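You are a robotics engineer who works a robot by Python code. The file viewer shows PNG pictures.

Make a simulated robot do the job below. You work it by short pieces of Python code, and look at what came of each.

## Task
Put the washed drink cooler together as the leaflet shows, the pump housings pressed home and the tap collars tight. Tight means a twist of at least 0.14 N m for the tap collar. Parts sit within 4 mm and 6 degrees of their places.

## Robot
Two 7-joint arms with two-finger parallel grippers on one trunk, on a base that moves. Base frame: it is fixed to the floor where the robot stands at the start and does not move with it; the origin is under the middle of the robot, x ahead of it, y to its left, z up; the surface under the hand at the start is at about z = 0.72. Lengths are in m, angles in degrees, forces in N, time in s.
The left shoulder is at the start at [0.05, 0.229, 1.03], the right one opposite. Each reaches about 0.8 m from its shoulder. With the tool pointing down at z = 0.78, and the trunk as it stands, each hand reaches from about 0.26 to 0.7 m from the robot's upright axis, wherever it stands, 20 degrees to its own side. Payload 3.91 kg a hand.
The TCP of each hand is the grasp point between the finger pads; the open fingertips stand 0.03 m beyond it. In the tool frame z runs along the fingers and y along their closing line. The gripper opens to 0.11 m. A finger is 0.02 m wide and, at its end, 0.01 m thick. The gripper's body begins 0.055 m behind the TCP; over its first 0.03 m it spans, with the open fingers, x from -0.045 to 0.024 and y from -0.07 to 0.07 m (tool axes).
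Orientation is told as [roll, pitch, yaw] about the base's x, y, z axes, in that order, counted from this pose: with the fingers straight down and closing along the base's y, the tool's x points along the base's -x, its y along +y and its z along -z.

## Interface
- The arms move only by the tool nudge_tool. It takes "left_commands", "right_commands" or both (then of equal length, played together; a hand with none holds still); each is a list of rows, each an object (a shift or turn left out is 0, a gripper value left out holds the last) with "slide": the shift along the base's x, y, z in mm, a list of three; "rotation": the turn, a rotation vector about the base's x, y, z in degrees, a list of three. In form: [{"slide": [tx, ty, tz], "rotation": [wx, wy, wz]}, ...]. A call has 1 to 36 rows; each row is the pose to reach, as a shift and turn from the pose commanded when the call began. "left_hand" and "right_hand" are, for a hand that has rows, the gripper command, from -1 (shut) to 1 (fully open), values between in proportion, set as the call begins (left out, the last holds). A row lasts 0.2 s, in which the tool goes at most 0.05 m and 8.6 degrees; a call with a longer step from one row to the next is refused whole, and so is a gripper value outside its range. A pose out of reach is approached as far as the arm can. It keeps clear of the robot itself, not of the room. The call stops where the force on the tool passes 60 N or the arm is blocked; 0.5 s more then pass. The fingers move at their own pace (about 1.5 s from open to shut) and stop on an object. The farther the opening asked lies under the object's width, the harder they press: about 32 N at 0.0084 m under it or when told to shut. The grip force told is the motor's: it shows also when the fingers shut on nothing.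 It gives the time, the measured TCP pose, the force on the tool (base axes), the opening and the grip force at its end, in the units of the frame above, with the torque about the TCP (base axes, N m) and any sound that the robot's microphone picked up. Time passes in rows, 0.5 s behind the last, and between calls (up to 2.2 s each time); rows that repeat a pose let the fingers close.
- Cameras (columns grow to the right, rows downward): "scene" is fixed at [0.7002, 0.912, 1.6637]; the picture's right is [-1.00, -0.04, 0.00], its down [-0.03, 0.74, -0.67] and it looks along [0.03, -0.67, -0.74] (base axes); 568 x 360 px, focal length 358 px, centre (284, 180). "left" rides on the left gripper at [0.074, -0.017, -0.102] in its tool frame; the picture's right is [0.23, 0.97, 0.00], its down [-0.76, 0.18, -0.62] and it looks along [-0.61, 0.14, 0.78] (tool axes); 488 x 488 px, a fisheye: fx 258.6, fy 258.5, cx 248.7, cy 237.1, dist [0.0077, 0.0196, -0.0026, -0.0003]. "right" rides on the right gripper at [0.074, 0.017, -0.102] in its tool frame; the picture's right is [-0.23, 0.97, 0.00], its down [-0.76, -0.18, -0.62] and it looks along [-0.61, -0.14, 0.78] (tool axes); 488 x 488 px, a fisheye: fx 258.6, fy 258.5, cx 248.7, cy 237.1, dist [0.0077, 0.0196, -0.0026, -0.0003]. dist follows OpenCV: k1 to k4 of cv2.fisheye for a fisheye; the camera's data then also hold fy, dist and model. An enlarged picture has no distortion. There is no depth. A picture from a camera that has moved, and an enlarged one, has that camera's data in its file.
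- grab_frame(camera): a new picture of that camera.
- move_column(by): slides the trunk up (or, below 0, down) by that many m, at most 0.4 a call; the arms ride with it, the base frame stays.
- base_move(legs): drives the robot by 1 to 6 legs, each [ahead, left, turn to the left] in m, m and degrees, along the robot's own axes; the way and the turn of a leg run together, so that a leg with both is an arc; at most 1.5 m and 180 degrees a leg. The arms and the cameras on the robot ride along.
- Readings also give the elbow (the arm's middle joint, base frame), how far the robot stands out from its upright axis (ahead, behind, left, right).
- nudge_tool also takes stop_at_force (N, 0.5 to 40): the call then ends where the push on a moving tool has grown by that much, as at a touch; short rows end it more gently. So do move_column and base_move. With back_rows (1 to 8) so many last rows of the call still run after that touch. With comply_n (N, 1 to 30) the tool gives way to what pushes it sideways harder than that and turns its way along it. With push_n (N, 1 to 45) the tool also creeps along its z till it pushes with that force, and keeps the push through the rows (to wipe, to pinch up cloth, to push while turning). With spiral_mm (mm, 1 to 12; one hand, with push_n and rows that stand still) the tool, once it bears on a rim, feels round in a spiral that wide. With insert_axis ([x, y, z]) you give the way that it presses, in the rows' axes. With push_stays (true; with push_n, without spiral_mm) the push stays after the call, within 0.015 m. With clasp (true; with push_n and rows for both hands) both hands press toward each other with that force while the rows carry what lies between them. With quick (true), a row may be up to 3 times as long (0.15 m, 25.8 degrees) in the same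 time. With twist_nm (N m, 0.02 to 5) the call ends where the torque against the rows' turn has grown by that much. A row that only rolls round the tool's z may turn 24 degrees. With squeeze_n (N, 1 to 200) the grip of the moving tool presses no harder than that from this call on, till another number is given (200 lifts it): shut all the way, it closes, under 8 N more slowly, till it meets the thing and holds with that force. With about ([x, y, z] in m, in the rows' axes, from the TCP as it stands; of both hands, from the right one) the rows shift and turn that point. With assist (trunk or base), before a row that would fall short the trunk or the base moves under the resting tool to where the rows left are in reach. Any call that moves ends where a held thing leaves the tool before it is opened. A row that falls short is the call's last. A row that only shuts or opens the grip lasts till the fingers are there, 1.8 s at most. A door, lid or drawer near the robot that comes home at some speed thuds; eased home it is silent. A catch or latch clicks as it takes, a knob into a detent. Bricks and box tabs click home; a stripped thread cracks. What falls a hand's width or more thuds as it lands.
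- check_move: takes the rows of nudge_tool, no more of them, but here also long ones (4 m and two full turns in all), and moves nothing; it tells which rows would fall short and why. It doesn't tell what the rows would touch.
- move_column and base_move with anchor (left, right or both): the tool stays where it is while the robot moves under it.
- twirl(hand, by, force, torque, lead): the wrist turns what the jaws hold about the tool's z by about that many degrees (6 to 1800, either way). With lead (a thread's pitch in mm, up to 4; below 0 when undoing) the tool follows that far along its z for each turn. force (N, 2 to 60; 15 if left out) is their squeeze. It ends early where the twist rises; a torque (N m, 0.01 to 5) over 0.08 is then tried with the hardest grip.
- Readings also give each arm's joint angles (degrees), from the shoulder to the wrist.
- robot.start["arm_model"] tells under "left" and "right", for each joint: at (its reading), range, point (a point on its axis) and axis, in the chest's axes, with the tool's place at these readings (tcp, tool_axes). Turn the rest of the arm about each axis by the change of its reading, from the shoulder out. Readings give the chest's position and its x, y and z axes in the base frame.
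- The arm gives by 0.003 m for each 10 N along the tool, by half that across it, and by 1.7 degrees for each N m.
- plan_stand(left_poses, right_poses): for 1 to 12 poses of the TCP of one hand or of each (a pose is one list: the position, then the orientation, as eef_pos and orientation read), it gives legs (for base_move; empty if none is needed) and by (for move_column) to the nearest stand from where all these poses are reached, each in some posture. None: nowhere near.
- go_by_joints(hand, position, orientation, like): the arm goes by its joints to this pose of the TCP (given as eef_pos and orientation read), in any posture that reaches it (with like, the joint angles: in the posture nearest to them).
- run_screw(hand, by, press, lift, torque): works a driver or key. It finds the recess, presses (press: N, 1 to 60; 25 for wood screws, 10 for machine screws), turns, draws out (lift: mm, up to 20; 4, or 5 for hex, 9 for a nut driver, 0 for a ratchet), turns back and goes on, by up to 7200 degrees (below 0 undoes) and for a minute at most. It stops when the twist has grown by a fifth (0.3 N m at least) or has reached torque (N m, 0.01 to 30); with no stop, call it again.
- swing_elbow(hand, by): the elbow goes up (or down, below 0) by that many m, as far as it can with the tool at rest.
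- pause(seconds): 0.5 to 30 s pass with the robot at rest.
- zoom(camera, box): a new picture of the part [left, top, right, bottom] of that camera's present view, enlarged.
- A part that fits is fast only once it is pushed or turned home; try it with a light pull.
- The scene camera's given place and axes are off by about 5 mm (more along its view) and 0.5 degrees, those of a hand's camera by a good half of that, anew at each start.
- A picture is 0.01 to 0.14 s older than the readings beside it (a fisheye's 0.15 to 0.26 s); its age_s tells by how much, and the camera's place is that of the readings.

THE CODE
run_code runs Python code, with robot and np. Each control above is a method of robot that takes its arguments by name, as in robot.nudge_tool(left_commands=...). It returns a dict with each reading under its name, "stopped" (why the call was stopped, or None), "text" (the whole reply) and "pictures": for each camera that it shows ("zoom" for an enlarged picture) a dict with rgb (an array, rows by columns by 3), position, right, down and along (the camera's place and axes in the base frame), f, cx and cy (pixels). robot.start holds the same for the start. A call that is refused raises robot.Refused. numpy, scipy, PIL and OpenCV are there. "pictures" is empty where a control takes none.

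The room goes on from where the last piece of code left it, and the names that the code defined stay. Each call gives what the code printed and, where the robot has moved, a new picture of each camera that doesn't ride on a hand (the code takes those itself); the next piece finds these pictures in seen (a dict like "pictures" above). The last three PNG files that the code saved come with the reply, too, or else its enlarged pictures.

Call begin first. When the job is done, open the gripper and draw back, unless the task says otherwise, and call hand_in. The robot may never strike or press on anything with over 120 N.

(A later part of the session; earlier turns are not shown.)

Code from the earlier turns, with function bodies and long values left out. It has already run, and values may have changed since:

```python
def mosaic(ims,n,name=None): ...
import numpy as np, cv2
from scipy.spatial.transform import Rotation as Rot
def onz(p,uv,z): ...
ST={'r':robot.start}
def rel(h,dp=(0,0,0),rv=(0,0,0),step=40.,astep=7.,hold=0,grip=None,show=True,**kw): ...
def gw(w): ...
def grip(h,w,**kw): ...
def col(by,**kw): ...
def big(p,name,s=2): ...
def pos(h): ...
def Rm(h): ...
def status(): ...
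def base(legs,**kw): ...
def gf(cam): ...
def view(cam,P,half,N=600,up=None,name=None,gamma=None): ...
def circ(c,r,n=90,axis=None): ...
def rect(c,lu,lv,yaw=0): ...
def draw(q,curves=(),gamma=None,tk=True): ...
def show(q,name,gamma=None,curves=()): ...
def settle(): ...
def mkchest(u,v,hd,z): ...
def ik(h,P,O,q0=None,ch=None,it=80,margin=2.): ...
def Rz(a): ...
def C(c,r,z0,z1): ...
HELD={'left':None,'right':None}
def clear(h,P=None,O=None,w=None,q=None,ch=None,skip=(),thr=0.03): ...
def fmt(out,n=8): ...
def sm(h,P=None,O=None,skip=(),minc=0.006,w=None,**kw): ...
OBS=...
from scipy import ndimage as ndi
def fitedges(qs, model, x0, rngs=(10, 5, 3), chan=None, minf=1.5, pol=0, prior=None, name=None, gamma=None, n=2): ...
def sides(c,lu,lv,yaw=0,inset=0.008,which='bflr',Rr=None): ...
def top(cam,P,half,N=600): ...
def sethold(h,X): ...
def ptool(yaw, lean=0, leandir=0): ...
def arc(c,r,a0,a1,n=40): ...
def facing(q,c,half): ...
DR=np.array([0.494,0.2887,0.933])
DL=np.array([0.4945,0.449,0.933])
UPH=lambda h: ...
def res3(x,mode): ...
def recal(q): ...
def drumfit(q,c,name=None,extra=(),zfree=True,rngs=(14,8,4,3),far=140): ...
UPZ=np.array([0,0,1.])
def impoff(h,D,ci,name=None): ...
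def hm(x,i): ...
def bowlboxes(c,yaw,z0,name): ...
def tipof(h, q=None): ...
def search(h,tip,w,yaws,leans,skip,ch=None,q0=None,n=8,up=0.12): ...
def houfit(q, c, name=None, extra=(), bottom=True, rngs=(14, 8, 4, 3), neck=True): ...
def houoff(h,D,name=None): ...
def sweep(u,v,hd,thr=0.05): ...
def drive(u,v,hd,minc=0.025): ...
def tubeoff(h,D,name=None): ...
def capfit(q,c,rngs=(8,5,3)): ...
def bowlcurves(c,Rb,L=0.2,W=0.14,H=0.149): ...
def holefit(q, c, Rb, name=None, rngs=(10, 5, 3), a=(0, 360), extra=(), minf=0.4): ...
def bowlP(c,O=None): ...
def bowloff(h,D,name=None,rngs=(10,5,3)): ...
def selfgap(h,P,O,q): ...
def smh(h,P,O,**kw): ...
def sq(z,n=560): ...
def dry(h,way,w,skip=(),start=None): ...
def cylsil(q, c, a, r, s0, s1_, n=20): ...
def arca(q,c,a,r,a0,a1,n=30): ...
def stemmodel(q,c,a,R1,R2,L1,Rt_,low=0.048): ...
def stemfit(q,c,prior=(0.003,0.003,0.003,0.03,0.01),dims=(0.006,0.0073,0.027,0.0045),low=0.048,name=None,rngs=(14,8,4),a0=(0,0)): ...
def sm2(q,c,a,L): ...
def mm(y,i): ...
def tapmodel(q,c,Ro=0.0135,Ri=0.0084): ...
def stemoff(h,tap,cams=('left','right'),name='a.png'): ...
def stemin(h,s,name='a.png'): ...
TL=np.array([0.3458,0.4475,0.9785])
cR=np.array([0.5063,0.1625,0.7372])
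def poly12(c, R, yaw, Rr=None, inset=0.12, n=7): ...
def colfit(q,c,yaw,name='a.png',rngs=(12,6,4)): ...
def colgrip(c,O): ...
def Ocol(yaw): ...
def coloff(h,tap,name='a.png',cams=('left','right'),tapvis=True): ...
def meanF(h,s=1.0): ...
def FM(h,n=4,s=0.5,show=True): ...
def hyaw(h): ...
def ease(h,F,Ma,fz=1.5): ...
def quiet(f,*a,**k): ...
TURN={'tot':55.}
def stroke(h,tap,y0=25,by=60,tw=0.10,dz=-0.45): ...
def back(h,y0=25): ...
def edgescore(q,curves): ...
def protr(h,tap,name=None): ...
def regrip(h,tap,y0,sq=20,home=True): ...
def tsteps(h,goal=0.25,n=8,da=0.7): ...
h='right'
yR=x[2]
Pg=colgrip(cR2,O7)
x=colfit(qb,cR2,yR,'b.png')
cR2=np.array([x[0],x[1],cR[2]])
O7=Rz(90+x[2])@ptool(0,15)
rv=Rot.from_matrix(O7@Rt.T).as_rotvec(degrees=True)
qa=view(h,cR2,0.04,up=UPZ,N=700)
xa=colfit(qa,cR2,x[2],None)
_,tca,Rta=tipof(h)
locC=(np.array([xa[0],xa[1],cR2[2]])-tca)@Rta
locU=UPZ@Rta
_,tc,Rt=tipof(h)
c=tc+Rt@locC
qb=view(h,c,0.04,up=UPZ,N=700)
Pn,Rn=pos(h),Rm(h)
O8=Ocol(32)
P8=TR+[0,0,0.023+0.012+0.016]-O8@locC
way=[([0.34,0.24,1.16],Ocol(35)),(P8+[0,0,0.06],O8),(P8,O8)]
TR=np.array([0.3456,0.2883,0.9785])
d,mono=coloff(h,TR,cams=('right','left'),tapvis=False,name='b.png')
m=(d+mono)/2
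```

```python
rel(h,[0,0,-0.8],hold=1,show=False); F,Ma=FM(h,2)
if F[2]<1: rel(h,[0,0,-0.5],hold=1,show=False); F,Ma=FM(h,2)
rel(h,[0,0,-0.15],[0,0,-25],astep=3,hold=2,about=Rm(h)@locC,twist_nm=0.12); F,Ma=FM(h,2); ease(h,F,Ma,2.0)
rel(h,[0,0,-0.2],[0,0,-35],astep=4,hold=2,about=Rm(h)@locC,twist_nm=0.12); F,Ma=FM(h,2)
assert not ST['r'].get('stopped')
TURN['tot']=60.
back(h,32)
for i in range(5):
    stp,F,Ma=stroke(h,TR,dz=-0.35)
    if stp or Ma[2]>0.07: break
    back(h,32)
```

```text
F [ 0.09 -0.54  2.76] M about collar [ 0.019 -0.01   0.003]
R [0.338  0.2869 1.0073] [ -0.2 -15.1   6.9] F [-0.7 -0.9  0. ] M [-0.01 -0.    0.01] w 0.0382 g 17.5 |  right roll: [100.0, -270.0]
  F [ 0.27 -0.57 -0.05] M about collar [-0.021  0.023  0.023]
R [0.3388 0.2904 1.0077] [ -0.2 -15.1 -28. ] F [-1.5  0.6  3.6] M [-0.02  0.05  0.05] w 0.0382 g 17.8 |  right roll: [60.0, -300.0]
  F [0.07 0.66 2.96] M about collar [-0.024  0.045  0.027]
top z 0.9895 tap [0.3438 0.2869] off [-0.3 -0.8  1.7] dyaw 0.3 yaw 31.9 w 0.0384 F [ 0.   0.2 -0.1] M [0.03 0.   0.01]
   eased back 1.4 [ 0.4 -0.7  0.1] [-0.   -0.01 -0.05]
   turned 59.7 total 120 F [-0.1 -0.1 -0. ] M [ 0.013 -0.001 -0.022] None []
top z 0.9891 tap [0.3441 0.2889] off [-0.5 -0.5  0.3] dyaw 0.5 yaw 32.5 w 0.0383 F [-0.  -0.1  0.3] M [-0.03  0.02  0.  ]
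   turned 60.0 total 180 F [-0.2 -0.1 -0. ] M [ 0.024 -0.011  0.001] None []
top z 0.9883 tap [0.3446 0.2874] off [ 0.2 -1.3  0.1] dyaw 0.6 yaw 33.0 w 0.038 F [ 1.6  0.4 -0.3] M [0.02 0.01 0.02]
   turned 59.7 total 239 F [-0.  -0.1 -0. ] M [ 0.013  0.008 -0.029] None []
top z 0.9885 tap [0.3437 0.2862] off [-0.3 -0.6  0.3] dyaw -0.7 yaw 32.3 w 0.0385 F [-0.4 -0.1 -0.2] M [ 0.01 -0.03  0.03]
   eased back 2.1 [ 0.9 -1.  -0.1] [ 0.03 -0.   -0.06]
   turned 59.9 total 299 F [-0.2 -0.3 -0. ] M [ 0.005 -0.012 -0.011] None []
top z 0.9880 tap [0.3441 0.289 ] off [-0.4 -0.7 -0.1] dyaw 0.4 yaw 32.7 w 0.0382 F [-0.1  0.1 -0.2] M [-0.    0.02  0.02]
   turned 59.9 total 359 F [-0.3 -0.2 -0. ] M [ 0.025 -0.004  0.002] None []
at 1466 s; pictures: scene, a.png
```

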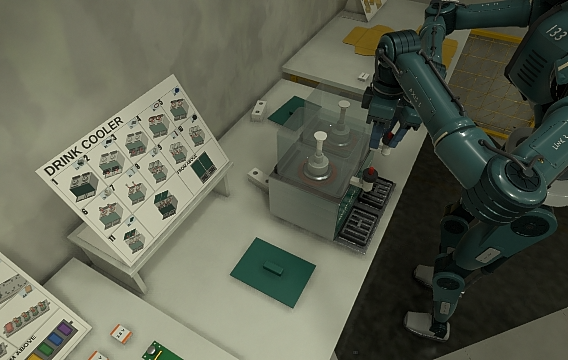

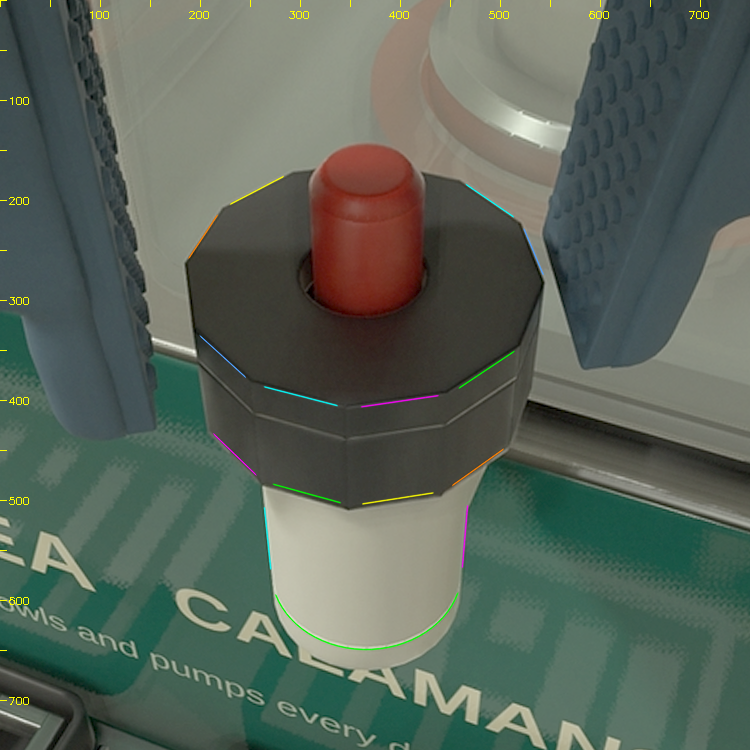

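```python
for i in range(6):
    stp,F,Ma=stroke(h,TR,dz=-0.35)
    if stp or Ma[2]>0.07: break
    back(h,32)
```

```text
top z 0.9874 tap [0.3433 0.2865] off [-0.  -0.7  0.5] dyaw -0.5 yaw 32.1 w 0.0383 F [ 0.3 -0.2 -0.2] M [-0.01  0.01 -0.04]
   eased back 1.8 [ 1.5 -1.4 -0.1] [ 0.    0.01 -0.03]
   turned 59.7 total 419 F [ 0.9 -0.3  3.1] M [0.013 0.024 0.016] None []
top z 0.9873 tap [0.3444 0.2886] off [-0.8 -0.3 -0. ] dyaw 0.2 yaw 32.6 w 0.0384 F [-0.1  0.2  0.1] M [-0.02 -0.03 -0.  ]
   turned 59.9 total 479 F [-0.1 -0.2  0.1] M [-0.019  0.006 -0.022] None []
top z 0.9869 tap [0.3445 0.2876] off [ 0.7 -2.   0.1] dyaw 0.2 yaw 32.8 w 0.0383 F [-0.1  0.3 -0.3] M [-0.02 -0.01 -0.01]
   turned 60.1 total 539 F [ 0.4  0.6 -0. ] M [-0.242  0.033 -0.011] None []
top z 0.9866 tap [0.3436 0.2865] off [-0.2 -0.7 -0.4] dyaw -0.8 yaw 31.9 w 0.0383 F [0.  0.4 0.4] M [ 0.01  0.   -0.  ]
   eased back 1.8 [-0.9 -2.   2.5] [ 0.01  0.05 -0.03]
   turned 60.0 total 599 F [ 0.2 -0.   0. ] M [-0.013  0.023  0.016] None []
top z 0.9863 tap [0.3442 0.2877] off [ 0.5 -1.1 -0.4] dyaw 0.6 yaw 32.7 w 0.0382 F [-0.1  0.1  0. ] M [ 0.04 -0.   -0.03]
   turned 60.2 total 659 F [-0.1 -0.2 -0.1] M [-0.029  0.011 -0.022] None []
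top z 0.9859 tap [0.3447 0.286 ] off [ 0.3 -1.5 -0.2] dyaw 0.7 yaw 32.9 w 0.0383 F [ 0.4  0.1 -0.1] M [ 0.02  0.02 -0.05]
   eased back 2.3 [-0.7 -0.4 -0.3] [-0.05 -0.05 -0.01]
   turned 59.8 total 719 F [-0.3  0.5  0.1] M [ 0.031  0.004 -0.015] None []
at 1537 s; pictures: scene, a.png
```

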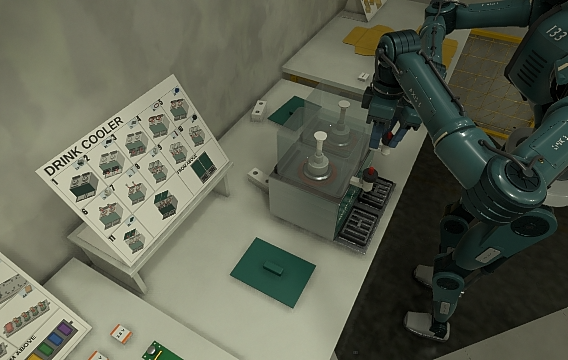

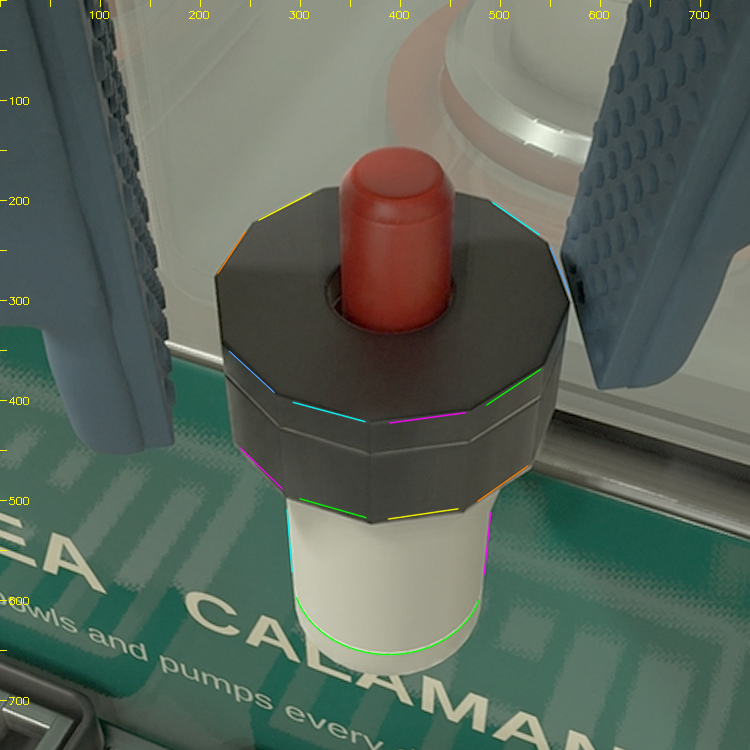

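```python
for i in range(7):
    stp,F,Ma=stroke(h,TR,dz=-0.35)
    if stp or Ma[2]>0.07: break
    back(h,32)
print(hyaw(h))
```

```text
top z 0.9860 tap [0.3448 0.287 ] off [ 1.2 -1.  -1.3] dyaw -0.8 yaw 32.4 w 0.0384 F [-0.1  0.4  0.4] M [-0.01  0.    0.01]
   eased back 1.3 [ 0.9 -1.2 -0.1] [-0.03 -0.02 -0.04]
   turned 59.7 total 779 F [-0.1 -0.1 -0.1] M [ 0.015 -0.014 -0.033] None []
top z 0.9851 tap [0.3447 0.2877] off [-0.7 -0.2  1. ] dyaw 0.4 yaw 32.8 w 0.0383 F [-0.1 -0.3  0.6] M [-0.01 -0.02 -0.01]
   turned 59.8 total 838 F [-0.  -0.1 -0.1] M [ 0.03   0.002 -0.016] None []
top z 0.9851 tap [0.3453 0.2878] off [ 0.1 -0.1  0. ] dyaw -0.3 yaw 32.7 w 0.0382 F [0.  0.3 0. ] M [-0.01  0.02 -0.02]
   turned 60.0 total 898 F [ 0.2 -0.2  0.3] M [ 0.014  0.001 -0.006] None []
top z 0.9848 tap [0.3446 0.2867] off [ 0.3 -1.5  0.1] dyaw 0.4 yaw 32.9 w 0.038 F [ 0.   0.2 -0.2] M [ 0.   -0.03  0.04]
   eased back 1.6 [ 0.8 -1.3 -0.1] [ 0.01  0.01 -0.04]
   turned 60.0 total 958 F [-0.6 -0.1 -0. ] M [ 0.007 -0.005 -0.008] None []
top z 0.9845 tap [0.3449 0.2873] off [ 0.  -0.8 -0. ] dyaw -0.5 yaw 32.7 w 0.0382 F [ 0.1 -0.1  0. ] M [0.   0.   0.02]
   turned 60.1 total 1019 F [-0.   0.2 -0.2] M [-0.011  0.003 -0.014] None []
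top z 0.9839 tap [0.3445 0.2857] off [ 0.2 -1.   0.3] dyaw 0.4 yaw 32.8 w 0.0383 F [-0.4 -0.6 -0.5] M [-0.01 -0.02 -0.01]
   eased back 2.6 [-0.4  0.1  0.1] [ 0.02  0.02 -0.02]
   turned 42.4 total 1061 F [-0.3 -0.9  0.1] M [-0.02  -0.004 -0.151] stopped in row 12 (right hand): the torque grew by the amount asked; the commanded pose is now the measured one []
-9.551089345549915
at 1603 s; pictures: scene, a.png
```

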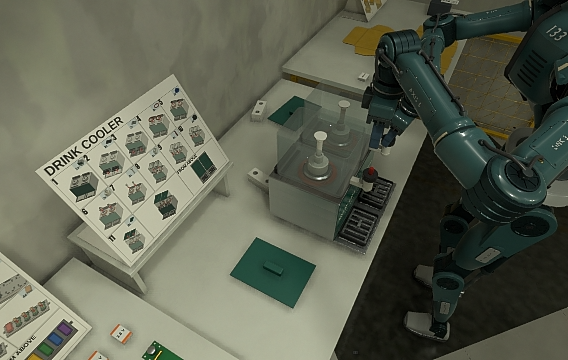

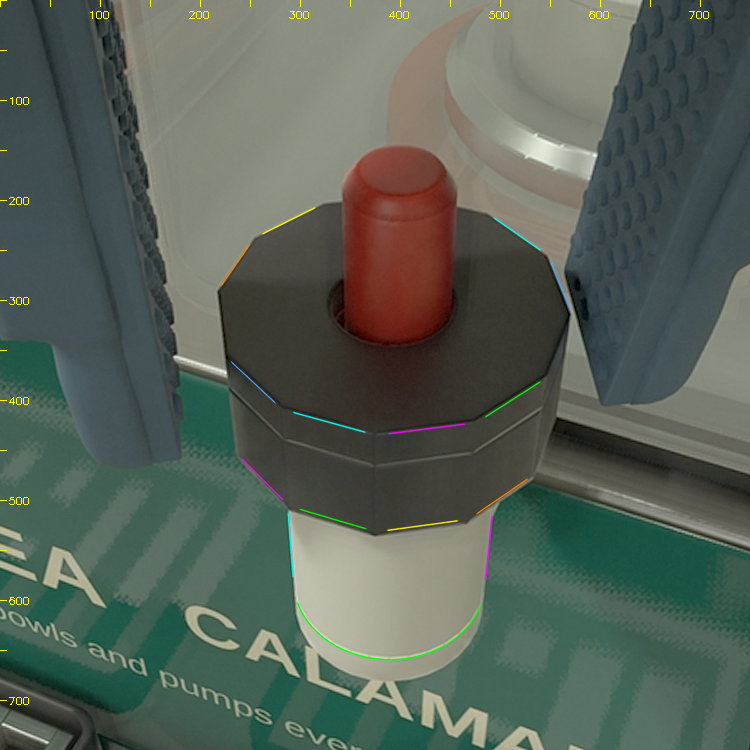

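```python
quiet(grip,h,0.0,squeeze_n=25)
tsteps(h,0.232,n=18)
```

```text
-10.1 now 0.128 after 1 s [0.022 0.006 0.126] F [ 0.1 -0.1  0. ] []
-10.5 now 0.109 after 1 s [-0.014  0.003  0.139] F [0.4 0.1 0.3] []
-11.4 now 0.120 after 1 s [0.021 0.013 0.14 ] F [-0.1 -0.1 -0. ] []
-12.0 now 0.170 after 1 s [-0.029  0.006  0.13 ] F [0.1 0.  0.3] []
-12.9 now 0.158 after 1 s [-0.022  0.027  0.132] F [0.5 0.5 0.2] []
-13.3 now 0.123 after 1 s [-0.021 -0.023  0.132] F [-0.4  0.6 -0.1] []
-14.0 now 0.190 after 1 s [-0.01   0.013  0.136] F [0.3 0.7 0.1] []
-14.6 now 0.169 after 1 s [-0.017  0.004  0.16 ] F [ 0.  -0.   0.2] []
-15.5 now 0.169 after 1 s [-0.019  0.005  0.132] F [0.2 0.5 0.1] []
-16.3 now 0.181 after 1 s [ 0.006 -0.012  0.16 ] F [-0.2  0.1 -0.2] []
-16.8 now 0.150 after 1 s [-0.     0.023  0.148] F [ 0.2  0.4 -0.2] []
-17.5 now 0.188 after 1 s [-0.019  0.007  0.162] F [0.3 0.4 0.3] []
-18.3 now 0.155 after 1 s [-0.012  0.018  0.203] F [-0.1  0.4 -0.1] []
-18.9 now 0.217 after 1 s [-0.035  0.012  0.207] F [1.1 2.1 0. ] []
-19.6 now 0.225 after 1 s [-0.002 -0.003  0.174] F [0.1 0.2 0. ] []
-20.3 now 0.212 after 1 s [-0.013  0.051  0.217] F [2.4 1.5 0.1] []
-20.8 now 0.258 after 1 s [-0.001  0.02   0.22 ] F [0.8 0.6 0.3] []
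-21.4 now 0.208 after 1 s [-0.007 -0.028  0.193] F [-0.1  0.5  0. ] []
at 1629 s; pictures: scene
```

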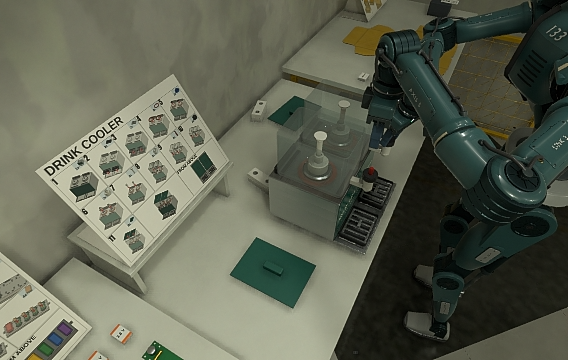

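```python
tsteps(h,0.235,n=3)
quiet(grip,h,0.047); HELD[h]=None
settle(); protr(h,TR,'a.png')
```

```text
-22.1 now 0.242 after 1 s [-0.018  0.043  0.229] F [ 0.6  1.  -0.2] []
-23.2 now 0.237 after 1 s [-0.055  0.046  0.25 ] F [2.1 1.9 0.1] []
fit [0.3446 0.2912] n 68 med px 0.48
fit [  0.9834 -23.1823] n 56 med px 0.39
  collar top z 0.9834 yaw vs hand 0.3  tap-hand mm [0.26 0.98 0.56] tap [0.3446 0.2912]
at 1633 s; pictures: scene, a.png
```

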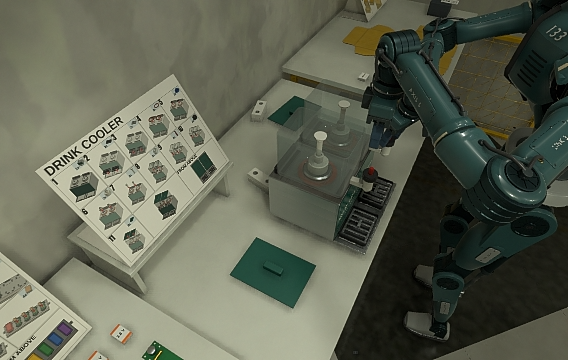

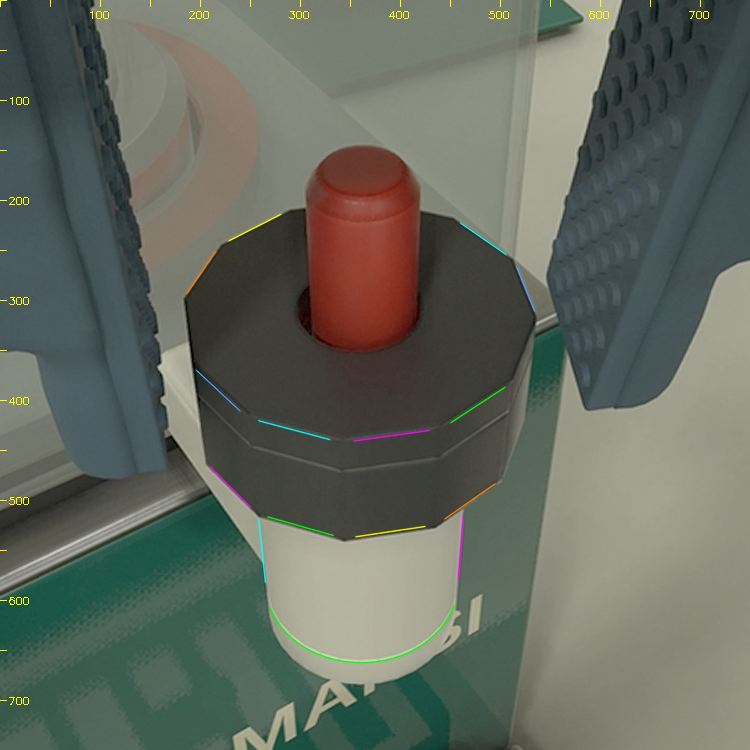

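```python
rel(h,[0,0,0],[0,0,22],astep=6,hold=1,about=Rm(h)@locC,stop_at_force=4)
rel(h,[-3,0,45],step=8,hold=1,stop_at_force=4)
OBS['collarR']=C(TR,0.02,0.967,0.984)
locC_R=locC.copy(); locU_R=locU.copy()
sm(h,[0.335,0.285,1.10],Ocol(0),step=15)
settle()
def drumpos(cam,D,name=None):
    q2=view(cam,D+[0,0,0.025],0.062,up=UPZ,N=800); a0=np.mean(facing(q2,D,0))
    def m(y,i):
        x=np.array([y[0],y[1],D[2]])
        return [arc(x+[0,0,0.0509],0.013,a0-100,a0+100,50),arc(x+[0,0,0.0279],0.0268,a0-60,a0+60,30),arc(x+[0,0,0.0262],0.0289,a0+85,a0+115,15),arc(x+[0,0,0.0262],0.0289,a0-115,a0-85,15),arc(x,0.0289,a0-60,a0+60,40),arc(x,0.0389,a0-75,a0+75,50),arc(x-[0,0,0.0037],0.0428,a0+75,a0+120,20),arc(x-[0,0,0.0037],0.0428,a0-120,a0-75,20)]
    x=quiet(fitedges,[q2],m,D[:2],rngs=(16,8,4,3),minf=0.4)
    return x,draw(q2,m(x,0),0.8)
def collarpos(cam,tap):
    q=view(cam,tap+[0,0,-0.004],0.045,up=UPZ,N=800); z=0.9834
    def cm(y,i,ks=None):
        p=np.array([y[0],y[1],z]); P12=poly12(p,0.0199,y[2]); dcam=q['position']-p; dcam[2]=0; dcam/=np.linalg.norm(dcam)
        nrm=[Rz((y[2] if ks is None else ks)+30*k)@[1,0,0]@dcam for k in range(12)]
        return [P12[k] for k in range(12) if -0.8<nrm[k]<-0.05]+[P12[k]-[0,0,0.0157] for k in range(12) if nrm[k]>0.3]+[P12[k] for k in range(12) if nrm[k]>0.6]
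    im=q['rgb'].astype(float); m=(im[...,0]>1.5*im[...,1]+6)&(im[...,0]>1.5*im[...,2]+6)
    lab,n=ndi.label(m); k=1+np.argmax(ndi.sum(m,lab,range(1,n+1))); ys,xs=np.nonzero(lab==k)
    p0=onz(q,np.array([xs.mean(),ys.mean()]),0.9925)
    best=max((edgescore(q,cm([p0[0]+du,p0[1]+dv,a],0)),p0[0]+du,p0[1]+dv,a) for du in (-0.0012,0,0.0012) for dv in (-0.0012,0,0.0012) for a in range(0,30,3))
    x=quiet(fitedges,[q],lambda y,i:cm(y,i,best[3]),best[1:],rngs=(8,4,3),minf=0.3)
    return x,draw(q,cm(x,0,best[3]),0.6)
ims=[]
for cam,D,tp in (('right',DR,TR),('left',DL,TL)):
    a_,i1=drumpos(cam,D); b_,i2=collarpos(cam,tp); ims+=[i1,i2]
    print(cam,'drum',a_,'collar',b_,'tap-drum mm',np.round((b_[:2]-a_)*1000,1))
mosaic([cv2.resize(i,(600,600)) for i in ims],2,'a.png')
```

```text
R [0.339  0.2885 1.0016] [ -0.3 -15.   -1.1] F [-0.2 -1.1 -0.5] M [-0.   -0.04 -0.01] w 0.047 g 0.2 |  right roll: [90.0, -280.0]
R [0.3364 0.2896 1.0469] [ -0.2 -14.9  -1.2] F [0.1 0.8 0. ] M [ 0.02 -0.    0.01] w 0.047 g 0.1 |  right roll: [80.0, -280.0]
R [0.3341 0.2842 1.0997] [ -0.1 -15.   -0.3] F [ 0.7  0.2 -0.4] M [-0.   -0.02 -0.01] w 0.047 g 0.0 |  right roll: [70.0, -270.0]
right drum [0.4929 0.2879] collar [0.3452 0.2895 6.5744] tap-drum mm [-147.7    1.5]
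left drum [0.4944 0.4487] collar [0.3458 0.4485 6.3394] tap-drum mm [-148.7   -0.2]
at 1638 s; pictures: scene, a.png
```

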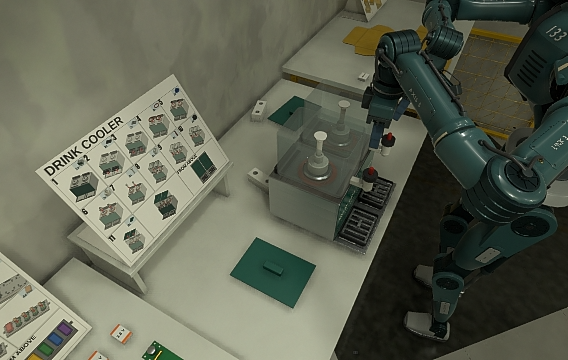

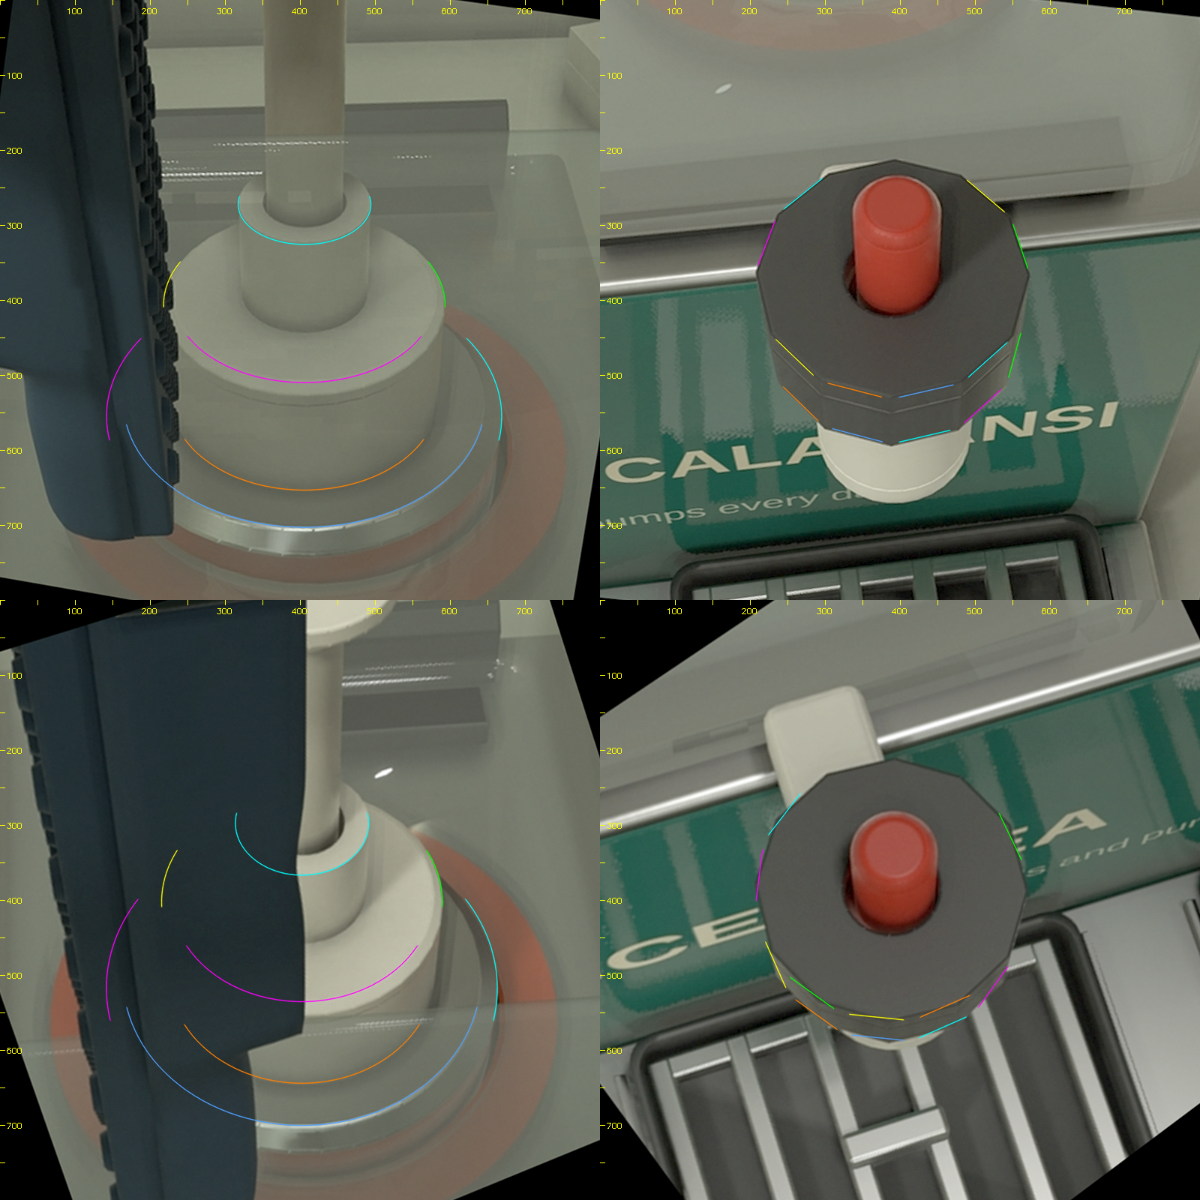

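```python
TR=np.array([0.3452,0.2895,0.9785]); TL=np.array([0.3458,0.4485,0.9785])
lR=np.array([0.795,0.0,0.729])
for (bu,bv,hd) in [(0.0,0.08,45),(0.0,0.08,55),(0.0,0.08,65),(0.0,0.14,45),(0.0,0.0,65)]:
  for cz in (1.19,1.24):
    ch=mkchest(bu,bv,hd,cz)
    for lean in (0,10):
        O=ptool(84,lean,0); P=lR+[0,0,0.003]-0.0285*O[:,2]
        q,e=ik('right',P,O,[60,40,-90,40,80,-60,0],ch,it=200)
        print(bu,bv,hd,cz,lean,np.round(q),round(e,4),fmt(clear('right',P,O,0.04,q,ch,skip=('lidR','table'),thr=0.06),3))
```

```text
0.0 0.08 45 1.19 0 [ 61.  41. -76.   8.  92. -65. -75.] 0.0296 clear
0.0 0.08 45 1.19 10 [ 60.  40. -80.   8.  95. -56. -74.] 0.0005 clear
0.0 0.08 45 1.24 0 [ 55.  39. -72.   8.  91. -59. -75.] 0.0475 clear
0.0 0.08 45 1.24 10 [ 54.  39. -76.   8.  94. -50. -73.] 0.0198 clear
0.0 0.08 55 1.19 0 [ 53.  52. -76.   8. 104. -65. -79.] 0.013 clear
0.0 0.08 55 1.19 10 [ 50.  65. -83.  36. 102. -50. -61.] 0.0001 clear
0.0 0.08 55 1.24 0 [ 47.  50. -71.   8. 102. -59. -78.] 0.0313 clear
0.0 0.08 55 1.24 10 [ 46.  49. -76.   8. 107. -50. -78.] 0.0033 clear
0.0 0.08 65 1.19 0 [ 40.  62. -81.   8. 124. -64. -83.] 0.0036 clear
0.0 0.08 65 1.19 10 [ 39.  79. -89.  43. 121. -41. -65.] 0.0 clear
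0.0 0.08 65 1.24 0 [ 34.  59. -73.   8. 121. -58. -83.] 0.0221 clear
0.0 0.08 65 1.24 10 [ 31.  66. -81.  24. 126. -43. -75.] 0.0 clear
0.0 0.14 45 1.19 0 [ 58.  46. -75.   8.  95. -65. -81.] 0.0283 clear
0.0 0.14 45 1.19 10 [ 56.  49. -79.  15.  99. -55. -77.] 0.0001 clear
0.0 0.14 45 1.24 0 [ 53.  44. -70.   8.  94. -59. -81.] 0.0462 clear
0.0 0.14 45 1.24 10 [ 51.  44. -74.   8.  98. -50. -80.] 0.0184 clear
0.0 0.0 65 1.19 0 [ 49.  57. -78.   8. 111. -65. -75.] 0.0049 clear
0.0 0.0 65 1.19 10 [ 46.  72. -86.  42. 106. -47. -53.] 0.0001 clear
0.0 0.0 65 1.24 0 [ 42.  54. -72.   8. 110. -59. -74.] 0.0234 clear
0.0 0.0 65 1.24 10 [ 40.  60. -80.  23. 111. -46. -64.] 0.0002 clear
at 1638 s; pictures: none, as the robot has not moved
```

```python
def lidgrip(c,O): return np.array([c[0],c[1],0.729+0.011])-0.0232*O[:,2]
for (bu,bv,hd) in [(0.0,0.10,30),(0.0,0.10,40),(0.0,0.10,50),(0.0,0.16,40)]:
  for cz in (1.20,1.25):
    ch=mkchest(bu,bv,hd,cz)
    for lean in (20,25):
        O=Rz(-6)@ptool(0,lean); P=lidgrip(lR,O)
        q,e=ik('right',P,O,[60,40,-90,40,80,-60,20],ch,it=200)
        print(bu,bv,hd,cz,lean,np.round(q),round(e,4),fmt(clear('right',P,O,0.075,q,ch,skip=('lidR','table'),thr=0.06),3))
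print('place')
for (bu,bv,hd) in [(0.0,0.10,40),(0.0,0.10,25),(0.0,0.10,10),(0,0.16,10)]:
    ch=mkchest(bu,bv,hd,1.275)
    O=Rz(90)@ptool(0,22)
    for z in (1.13,1.073):
        P=lidgrip(DR,O)+[0,0,z-0.729]
        q,e=ik('right',P,O,[80,30,-70,110,80,-80,0],ch,it=200); print(bu,bv,hd,z,np.round(q),round(e,4),fmt(clear('right',P,O,0.06,q,ch,thr=0.04),3))
```

```text
0.0 0.1 30 1.2 20 [ 63.  24. -82.   8.  81. -45.  24.] 0.0141 clear
0.0 0.1 30 1.2 25 [ 62.  23. -83.   8.  79. -41.  27.] 0.0032 clear
0.0 0.1 30 1.25 20 [ 58.  23. -80.   8.  79. -40.  25.] 0.0349 clear
0.0 0.1 30 1.25 25 [ 57.  22. -82.   8.  77. -35.  29.] 0.0251 clear
0.0 0.1 40 1.2 20 [ 58.  46. -85.  31.  81. -45.  37.] 0.0 clear
0.0 0.1 40 1.2 25 [ 58.  50. -88.  40.  73. -40.  49.] 0.0 clear
0.0 0.1 40 1.25 20 [ 54.  33. -79.   8.  87. -40.  22.] 0.0099 clear
0.0 0.1 40 1.25 25 [ 53.  34. -82.  12.  84. -35.  29.] 0.0002 clear
0.0 0.1 50 1.2 20 [ 51.  64. -86.  46.  84. -40.  45.] 0.0001 clear
0.0 0.1 50 1.2 25 [ 51.  67. -89.  52.  74. -36.  57.] 0.0 clear
0.0 0.1 50 1.25 20 [ 46.  54. -82.  29.  91. -37.  34.] 0.0001 clear
0.0 0.1 50 1.25 25 [ 45.  57. -87.  38.  81. -31.  49.] 0.0001 clear
0.0 0.16 40 1.2 20 [ 55.  52. -83.  33.  86. -43.  31.] 0.0001 clear
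0.0 0.16 40 1.2 25 [ 54.  56. -87.  42.  78. -37.  43.] 0.0 clear
0.0 0.16 40 1.25 20 [ 51.  38. -76.   8.  93. -39.  13.] 0.008 clear
0.0 0.16 40 1.25 25 [ 49.  43. -81.  18.  88. -33.  25.] 0.0001 clear
place
0.0 0.1 40 1.13 [ 80.  49. -65. 105.  87. -86.   4.] 0.0001 clear
0.0 0.1 40 1.073 [ 74.  51. -68. 106.  82. -80.   3.] 0.0001 fing-tubeR 23
0.0 0.1 25 1.13 [ 84.  26. -70.  89.  86. -85.  -4.] 0.0 clear
0.0 0.1 25 1.073 [ 78.  27. -72.  90.  81. -80.  -5.] 0.0 fing-tubeR 23
0.0 0.1 10 1.13 [ 87.   4. -72.  70.  86. -84. -15.] 0.0 clear
0.0 0.1 10 1.073 [ 81.   5. -75.  71.  83. -79. -16.] 0.0 fing-tubeR 23
0 0.16 10 1.13 [ 85.  15. -71.  81.  88. -85. -15.] 0.0001 clear
0 0.16 10 1.073 [ 80.  16. -74.  83.  84. -80. -16.] 0.0 fing-tubeR 23
at 1638 s; pictures: none, as the robot has not moved
```

```python
h='right'
O9=Rz(-6)@ptool(0,20)
sm(h,[0.335,0.27,1.17],Ocol(0),step=20)
sm(h,[0.50,0.08,1.16],O9,step=25,grip=gw(0.078))
drive(-0.004,0.10,5)
sm(h,[0.66,0.0,1.12],O9,step=25)
base([[0,0,45]],anchor='right'); col(-0.025); status()
way=[([0.74,0.0,1.0],O9),(lidgrip(lR,O9)+[-0.02,0,0.12],O9)]
dry(h,way+[(lidgrip(lR,O9),O9)],0.078,skip=('lidR',))
for P,O in way: sm(h,P,O,step=20)
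settle(); p=gf(h); big(p,'b.png',1.6)
qa=top(h,lR,0.14,N=900); show(qa,'a.png',0.7,[rect(lR,0.146,0.206,-6),rect(lR+[0,0,0.017],0.022,0.06,-6)])
```

```text
R [0.3359 0.2715 1.1704] [ -0.2 -15.2   0.4] F [ 0.4  0.2 -0.4] M [0. 0. 0.] w 0.047 g 0.0 |  right roll: [70.0, -270.0]
R [0.5007 0.0788 1.1587] [  0.3 -19.9  -6.2] F [-0.1  0.2 -0.7] M [ 0.01 -0.    0.02] w 0.0784 g 0.1 |  right roll: [100.0, -250.0]
robot [-0.0117  0.1     4.7   ] None []
R [ 0.6595 -0.0016  1.1179] [  0.3 -19.7  -6. ] F [-0.5  0.3  0.2] M [0.01 0.   0.03] w 0.0784 g 0.0 |  right roll: [120.0, -220.0]
robot [-0.0091  0.1004 49.8   ] None []
L [0.0224 0.5994 1.1339] [-0.  -0.2 50.3] F [-0.3  0.6  0.6] M [-0.01  0.   -0.03] w 0.03 g 0.0 |  
R [0.6594 0.0005 1.0942] [ -0.1 -19.8  -5.5] F [ 0.1 -0.5  0.3] M [-0.01 -0.   -0.01] w 0.0784 g 0.1 |  
robot [-0.0091  0.1004 49.8   ] chest z 1.2484 travel [-0.467, 0.036] t 1653.5
left q [86.7, 66.2, -71.5, 114.1, 95.1, -104.5, 48.8] elbow [-0.2666  0.5728  1.2475]
right q [85.3, 99.6, -81.4, 106.5, 74.3, -84.5, 62.8] elbow [ 0.4193 -0.2342  1.2543]
[0.74 0.   1.  ] q [ 78.  88. -91.  84.  74. -66.  57.] err 0.0000 elbow [ 0.45 -0.19  1.24] | clear
[0.767 0.001 0.882] q [ 67.  76. -98.  65.  80. -47.  54.] err 0.0000 elbow [ 0.48 -0.13  1.21] | clear
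[0.787 0.001 0.762] q [ 49.  50. -91.  22. 103. -36.  28.] err 0.0001 elbow [ 0.48 -0.03  1.11] | fing-table 9
R [ 0.7404 -0.0016  1.0006] [  0.3 -20.   -6.2] F [ 0.2  0.1 -0.4] M [-0.02  0.02  0.02] w 0.0784 g 0.0 |  right roll: [110.0, -220.0]
R [0.7677 0.0022 0.8814] [ -0.4 -19.8  -5.9] F [ 0.6 -0.1 -0.9] M [ 0.   -0.01  0.  ] w 0.0784 g 0.1 |  right roll: [110.0, -220.0]
at 1658 s; pictures: scene, b.png, a.png
```

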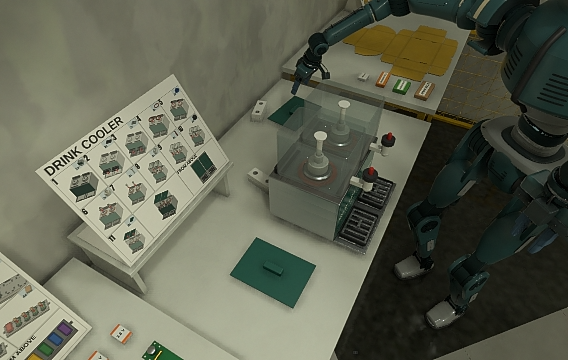

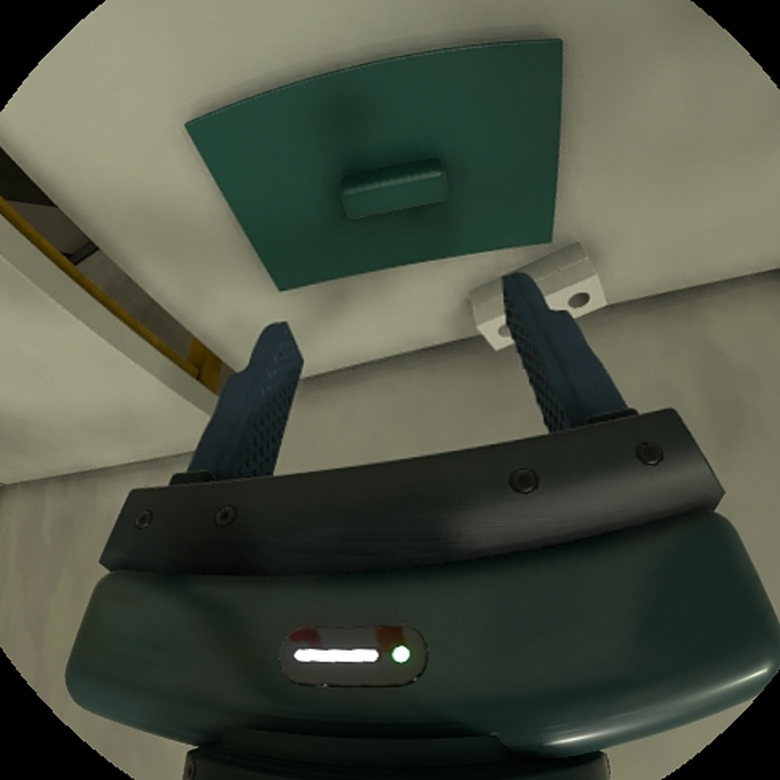

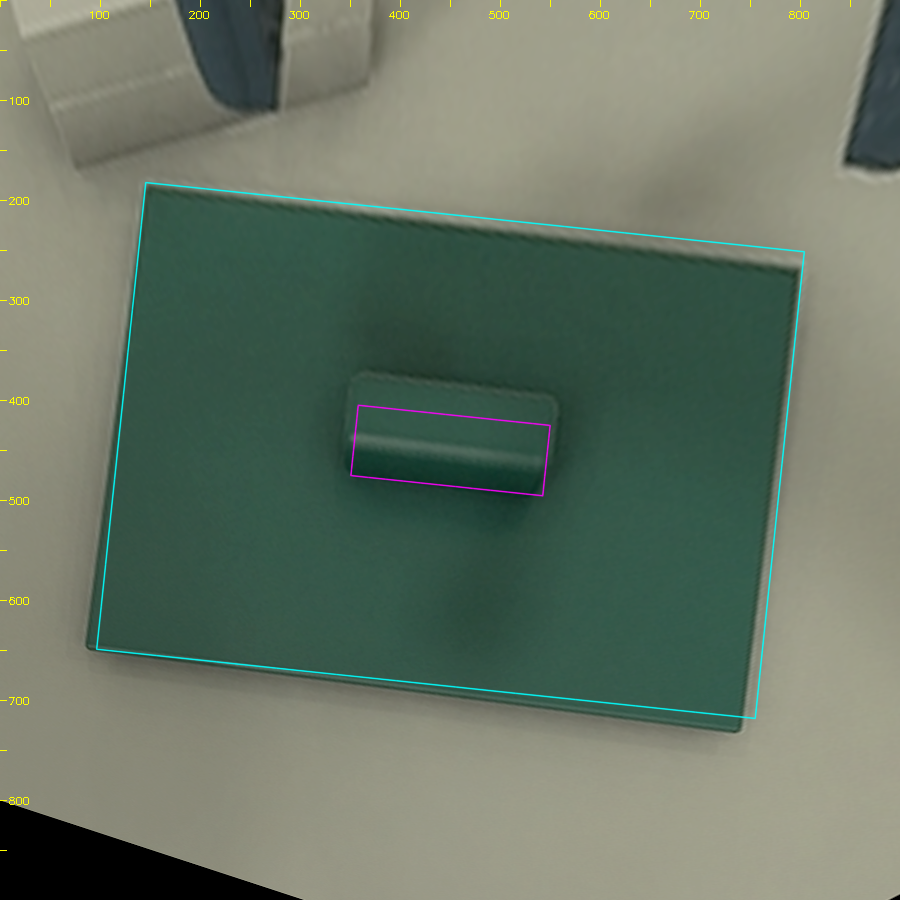

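```python
GRN=[-1,0.6,0]
def lidm(y,i=0): return sides([y[0],y[1],y[2]],y[4],y[5],y[3],inset=0.006)
xa=fitedges([qa],lambda y,i:lidm([y[0],y[1],0.729,y[2],y[3],y[4]]),[0.793,0.002,-7.2,0.144,0.204],rngs=(14,6,3),minf=0.8)
lR2=np.array([xa[0],xa[1],0.729]); O9=Rz(xa[2])@ptool(0,20)
tip,tc,Rt=tipof(h)
d=(lidgrip(lR2,O9)+[0,0,0.03]-tc)*1000; rv=Rot.from_matrix(O9@Rt.T).as_rotvec(degrees=True); print(d,rv)
rel(h,d,rv,step=10,hold=2,stop_at_force=4)
settle(); qb=top(h,lR2,0.14,N=900)
xb=fitedges([qb],lambda y,i:lidm([y[0],y[1],0.729,y[2],y[3],y[4]]),xa,rngs=(14,6,3),minf=0.8,name='a.png',gamma=0.7)
print('cam heights',qa['src']['position'][2]-0.729,qb['src']['position'][2]-0.729)
qc=view(h,lR2+[0,0,0.008],0.055,up=UPZ,N=800); show(qc,'b.png',0.6,[rect([xb[0],xb[1],0.729],0.022,0.06,xb[2]),rect([xb[0],xb[1],0.746],0.022,0.06,xb[2])])
```

```text
fit [ 0.7923  0.0023 -7.3254  0.1462  0.2058] n 80 med px 0.14
[ 16.3182   0.59   -89.3463] [ 0.4584 -0.27   -1.2307]
R [0.7842 0.0033 0.7924] [  0.3 -19.8  -7.2] F [ 1.  -0.2 -0.3] M [ 0.04 -0.   -0.01] w 0.0784 g 0.0 |  right roll: [130.0, -210.0]
fit [ 0.7927  0.0029 -7.3639  0.1461  0.206 ] n 71 med px 0.24
cam heights 0.22110827878351524 0.1322244787932777
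at 1663 s; pictures: scene, a.png, b.png
```

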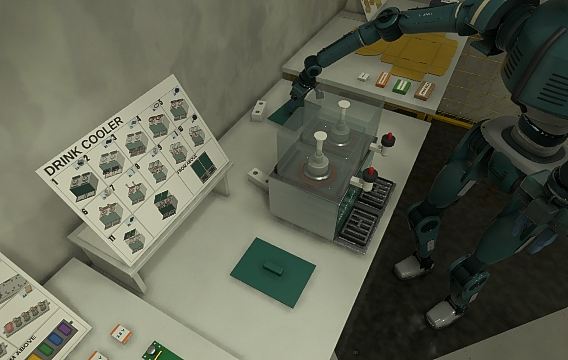

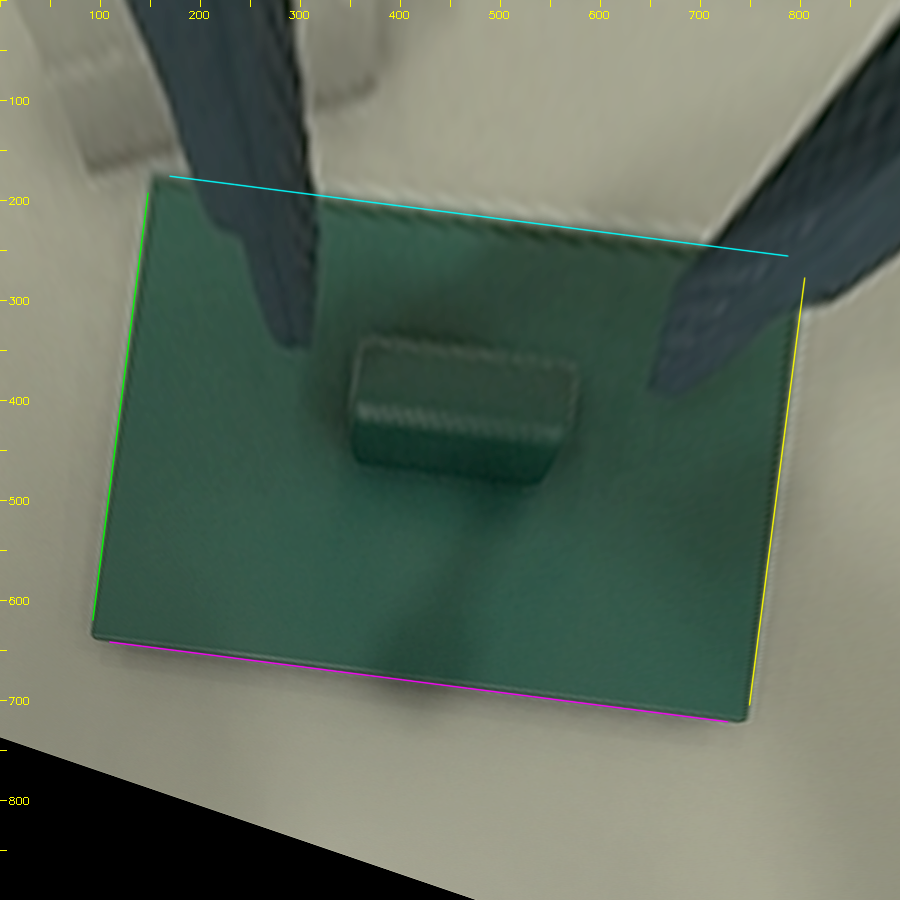

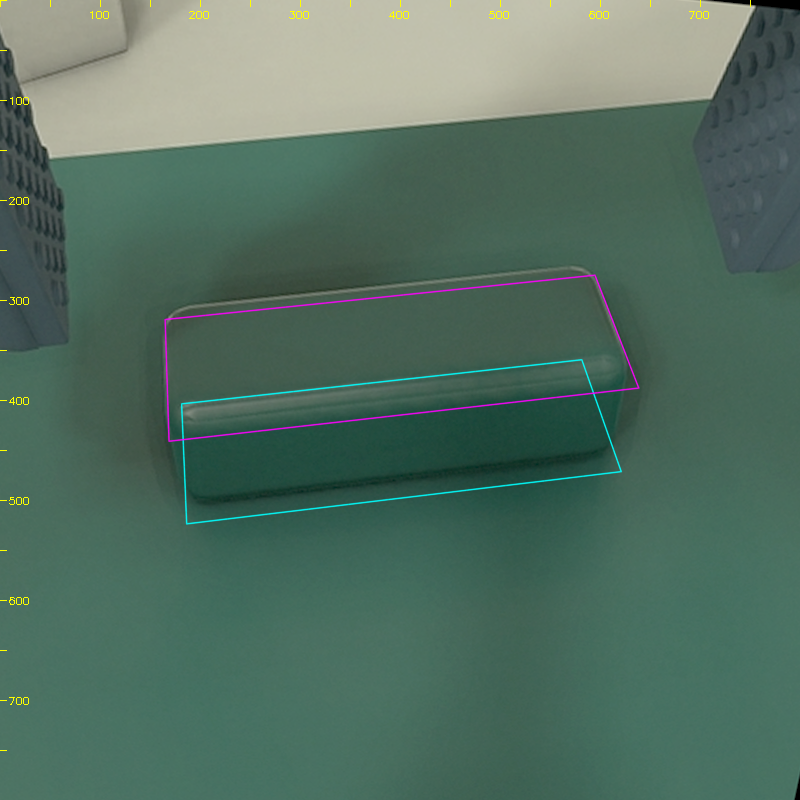

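```python
tip,tc,Rt=tipof(h); lR2=np.array([xb[0]+0.0004,xb[1],0.729]); O9=Rz(xb[2])@ptool(0,20)
d=(lidgrip(lR2,O9)-tc)*1000; rv=Rot.from_matrix(O9@Rt.T).as_rotvec(degrees=True); print(d,rv)
rel(h,d,rv,step=3,hold=2,stop_at_force=3)
grip(h,0.066)
grip(h,0.0,squeeze_n=25)
settle(); _,tca,Rta=tipof(h)
def lidcorners(cam,c,Rl,half=0.03,which=((-1,1),(-1,-1))):
    return [view(cam,c+Rl@[sx*0.073,sy*0.103,0],half,N=500,up=UPZ) for sx,sy in which]
def lidedge(c,Rl,which='bflr',t=0.0025):
    S=dict(zip('bflr',sides(c,0.146,0.206,inset=0.005,Rr=Rl))); S['f']=S['f']-Rl[:,2]*t
    return [S[k] for k in which]
qb=top(h,lR2,0.14,N=900)
xb2=fitedges([qb],lambda y,i:lidedge(np.array([y[0],y[1],0.729]),Rz(y[2])),[lR2[0],lR2[1],xb[2]],rngs=(10,6,3),minf=0.8,name='a.png',gamma=0.7)
locL=(np.array([xb2[0],xb2[1],0.729])-tca)@Rta; locRl=Rta.T@Rz(xb2[2]); print(locL,Rot.from_matrix(locRl).as_euler('xyz',degrees=True))
F0,_=FM(h,2)
rel(h,[0,0,12],step=2,hold=2,stop_at_force=5); rel(h,[-10,0,40],step=8,hold=2,stop_at_force=5); F1,_=FM(h,2)
settle(); _,tc,Rt=tipof(h); c=tc+Rt@locL; Rl=Rt@locRl
qb=top(h,c,0.14,N=900); show(qb,'b.png',0.7,lidedge(c,Rl))
```

```text
[  0.2996   0.5189 -30.3609] [-0.2451 -0.1184 -0.2387]
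R [0.7842 0.0025 0.7623] [ -0.1 -20.   -7.6] F [ 0.2 -0.9  1.2] M [ 0.05 -0.02 -0.03] w 0.0781 g 0.1 |  right roll: [140.0, -200.0]
R [0.7838 0.0026 0.7623] [ -0.1 -20.3  -7.5] F [1.4 0.7 2.6] M [ 0.01 -0.05  0.  ] w 0.0659 g 0.2 |  right roll: [140.0, -200.0]
R [0.7837 0.0023 0.7623] [ -0.1 -20.3  -7.5] F [0.2 0.8 3.6] M [ 0.    0.02 -0.03] w 0.0597 g 24.8 |  right roll: [140.0, -200.0]
fit [ 0.7915  0.0012 -7.2251] n 53 med px 0.25
[ 0.0043 -0.0012  0.0333] [-179.7582  -20.3086  179.6386]
  F [-0.02 -0.03  2.7 ] M about collar [0.061 0.014 0.025]
R [0.783  0.0026 0.7737] [ -0.1 -20.3  -7.5] F [-0.  -0.2 -0.8] M [ 0.01  0.02 -0.01] w 0.0594 g 24.5 |  right roll: [130.0, -210.0]
R [0.7727 0.0037 0.8146] [ -0.  -20.3  -7.6] F [ 0.6 -0.7 -0.7] M [-0.   -0.04 -0.02] w 0.0594 g 23.9 |  right roll: [120.0, -220.0]
  F [-0.06  0.05 -1.31] M about collar [-0.013  0.023 -0.01 ]
at 1674 s; pictures: scene, a.png, b.png
```

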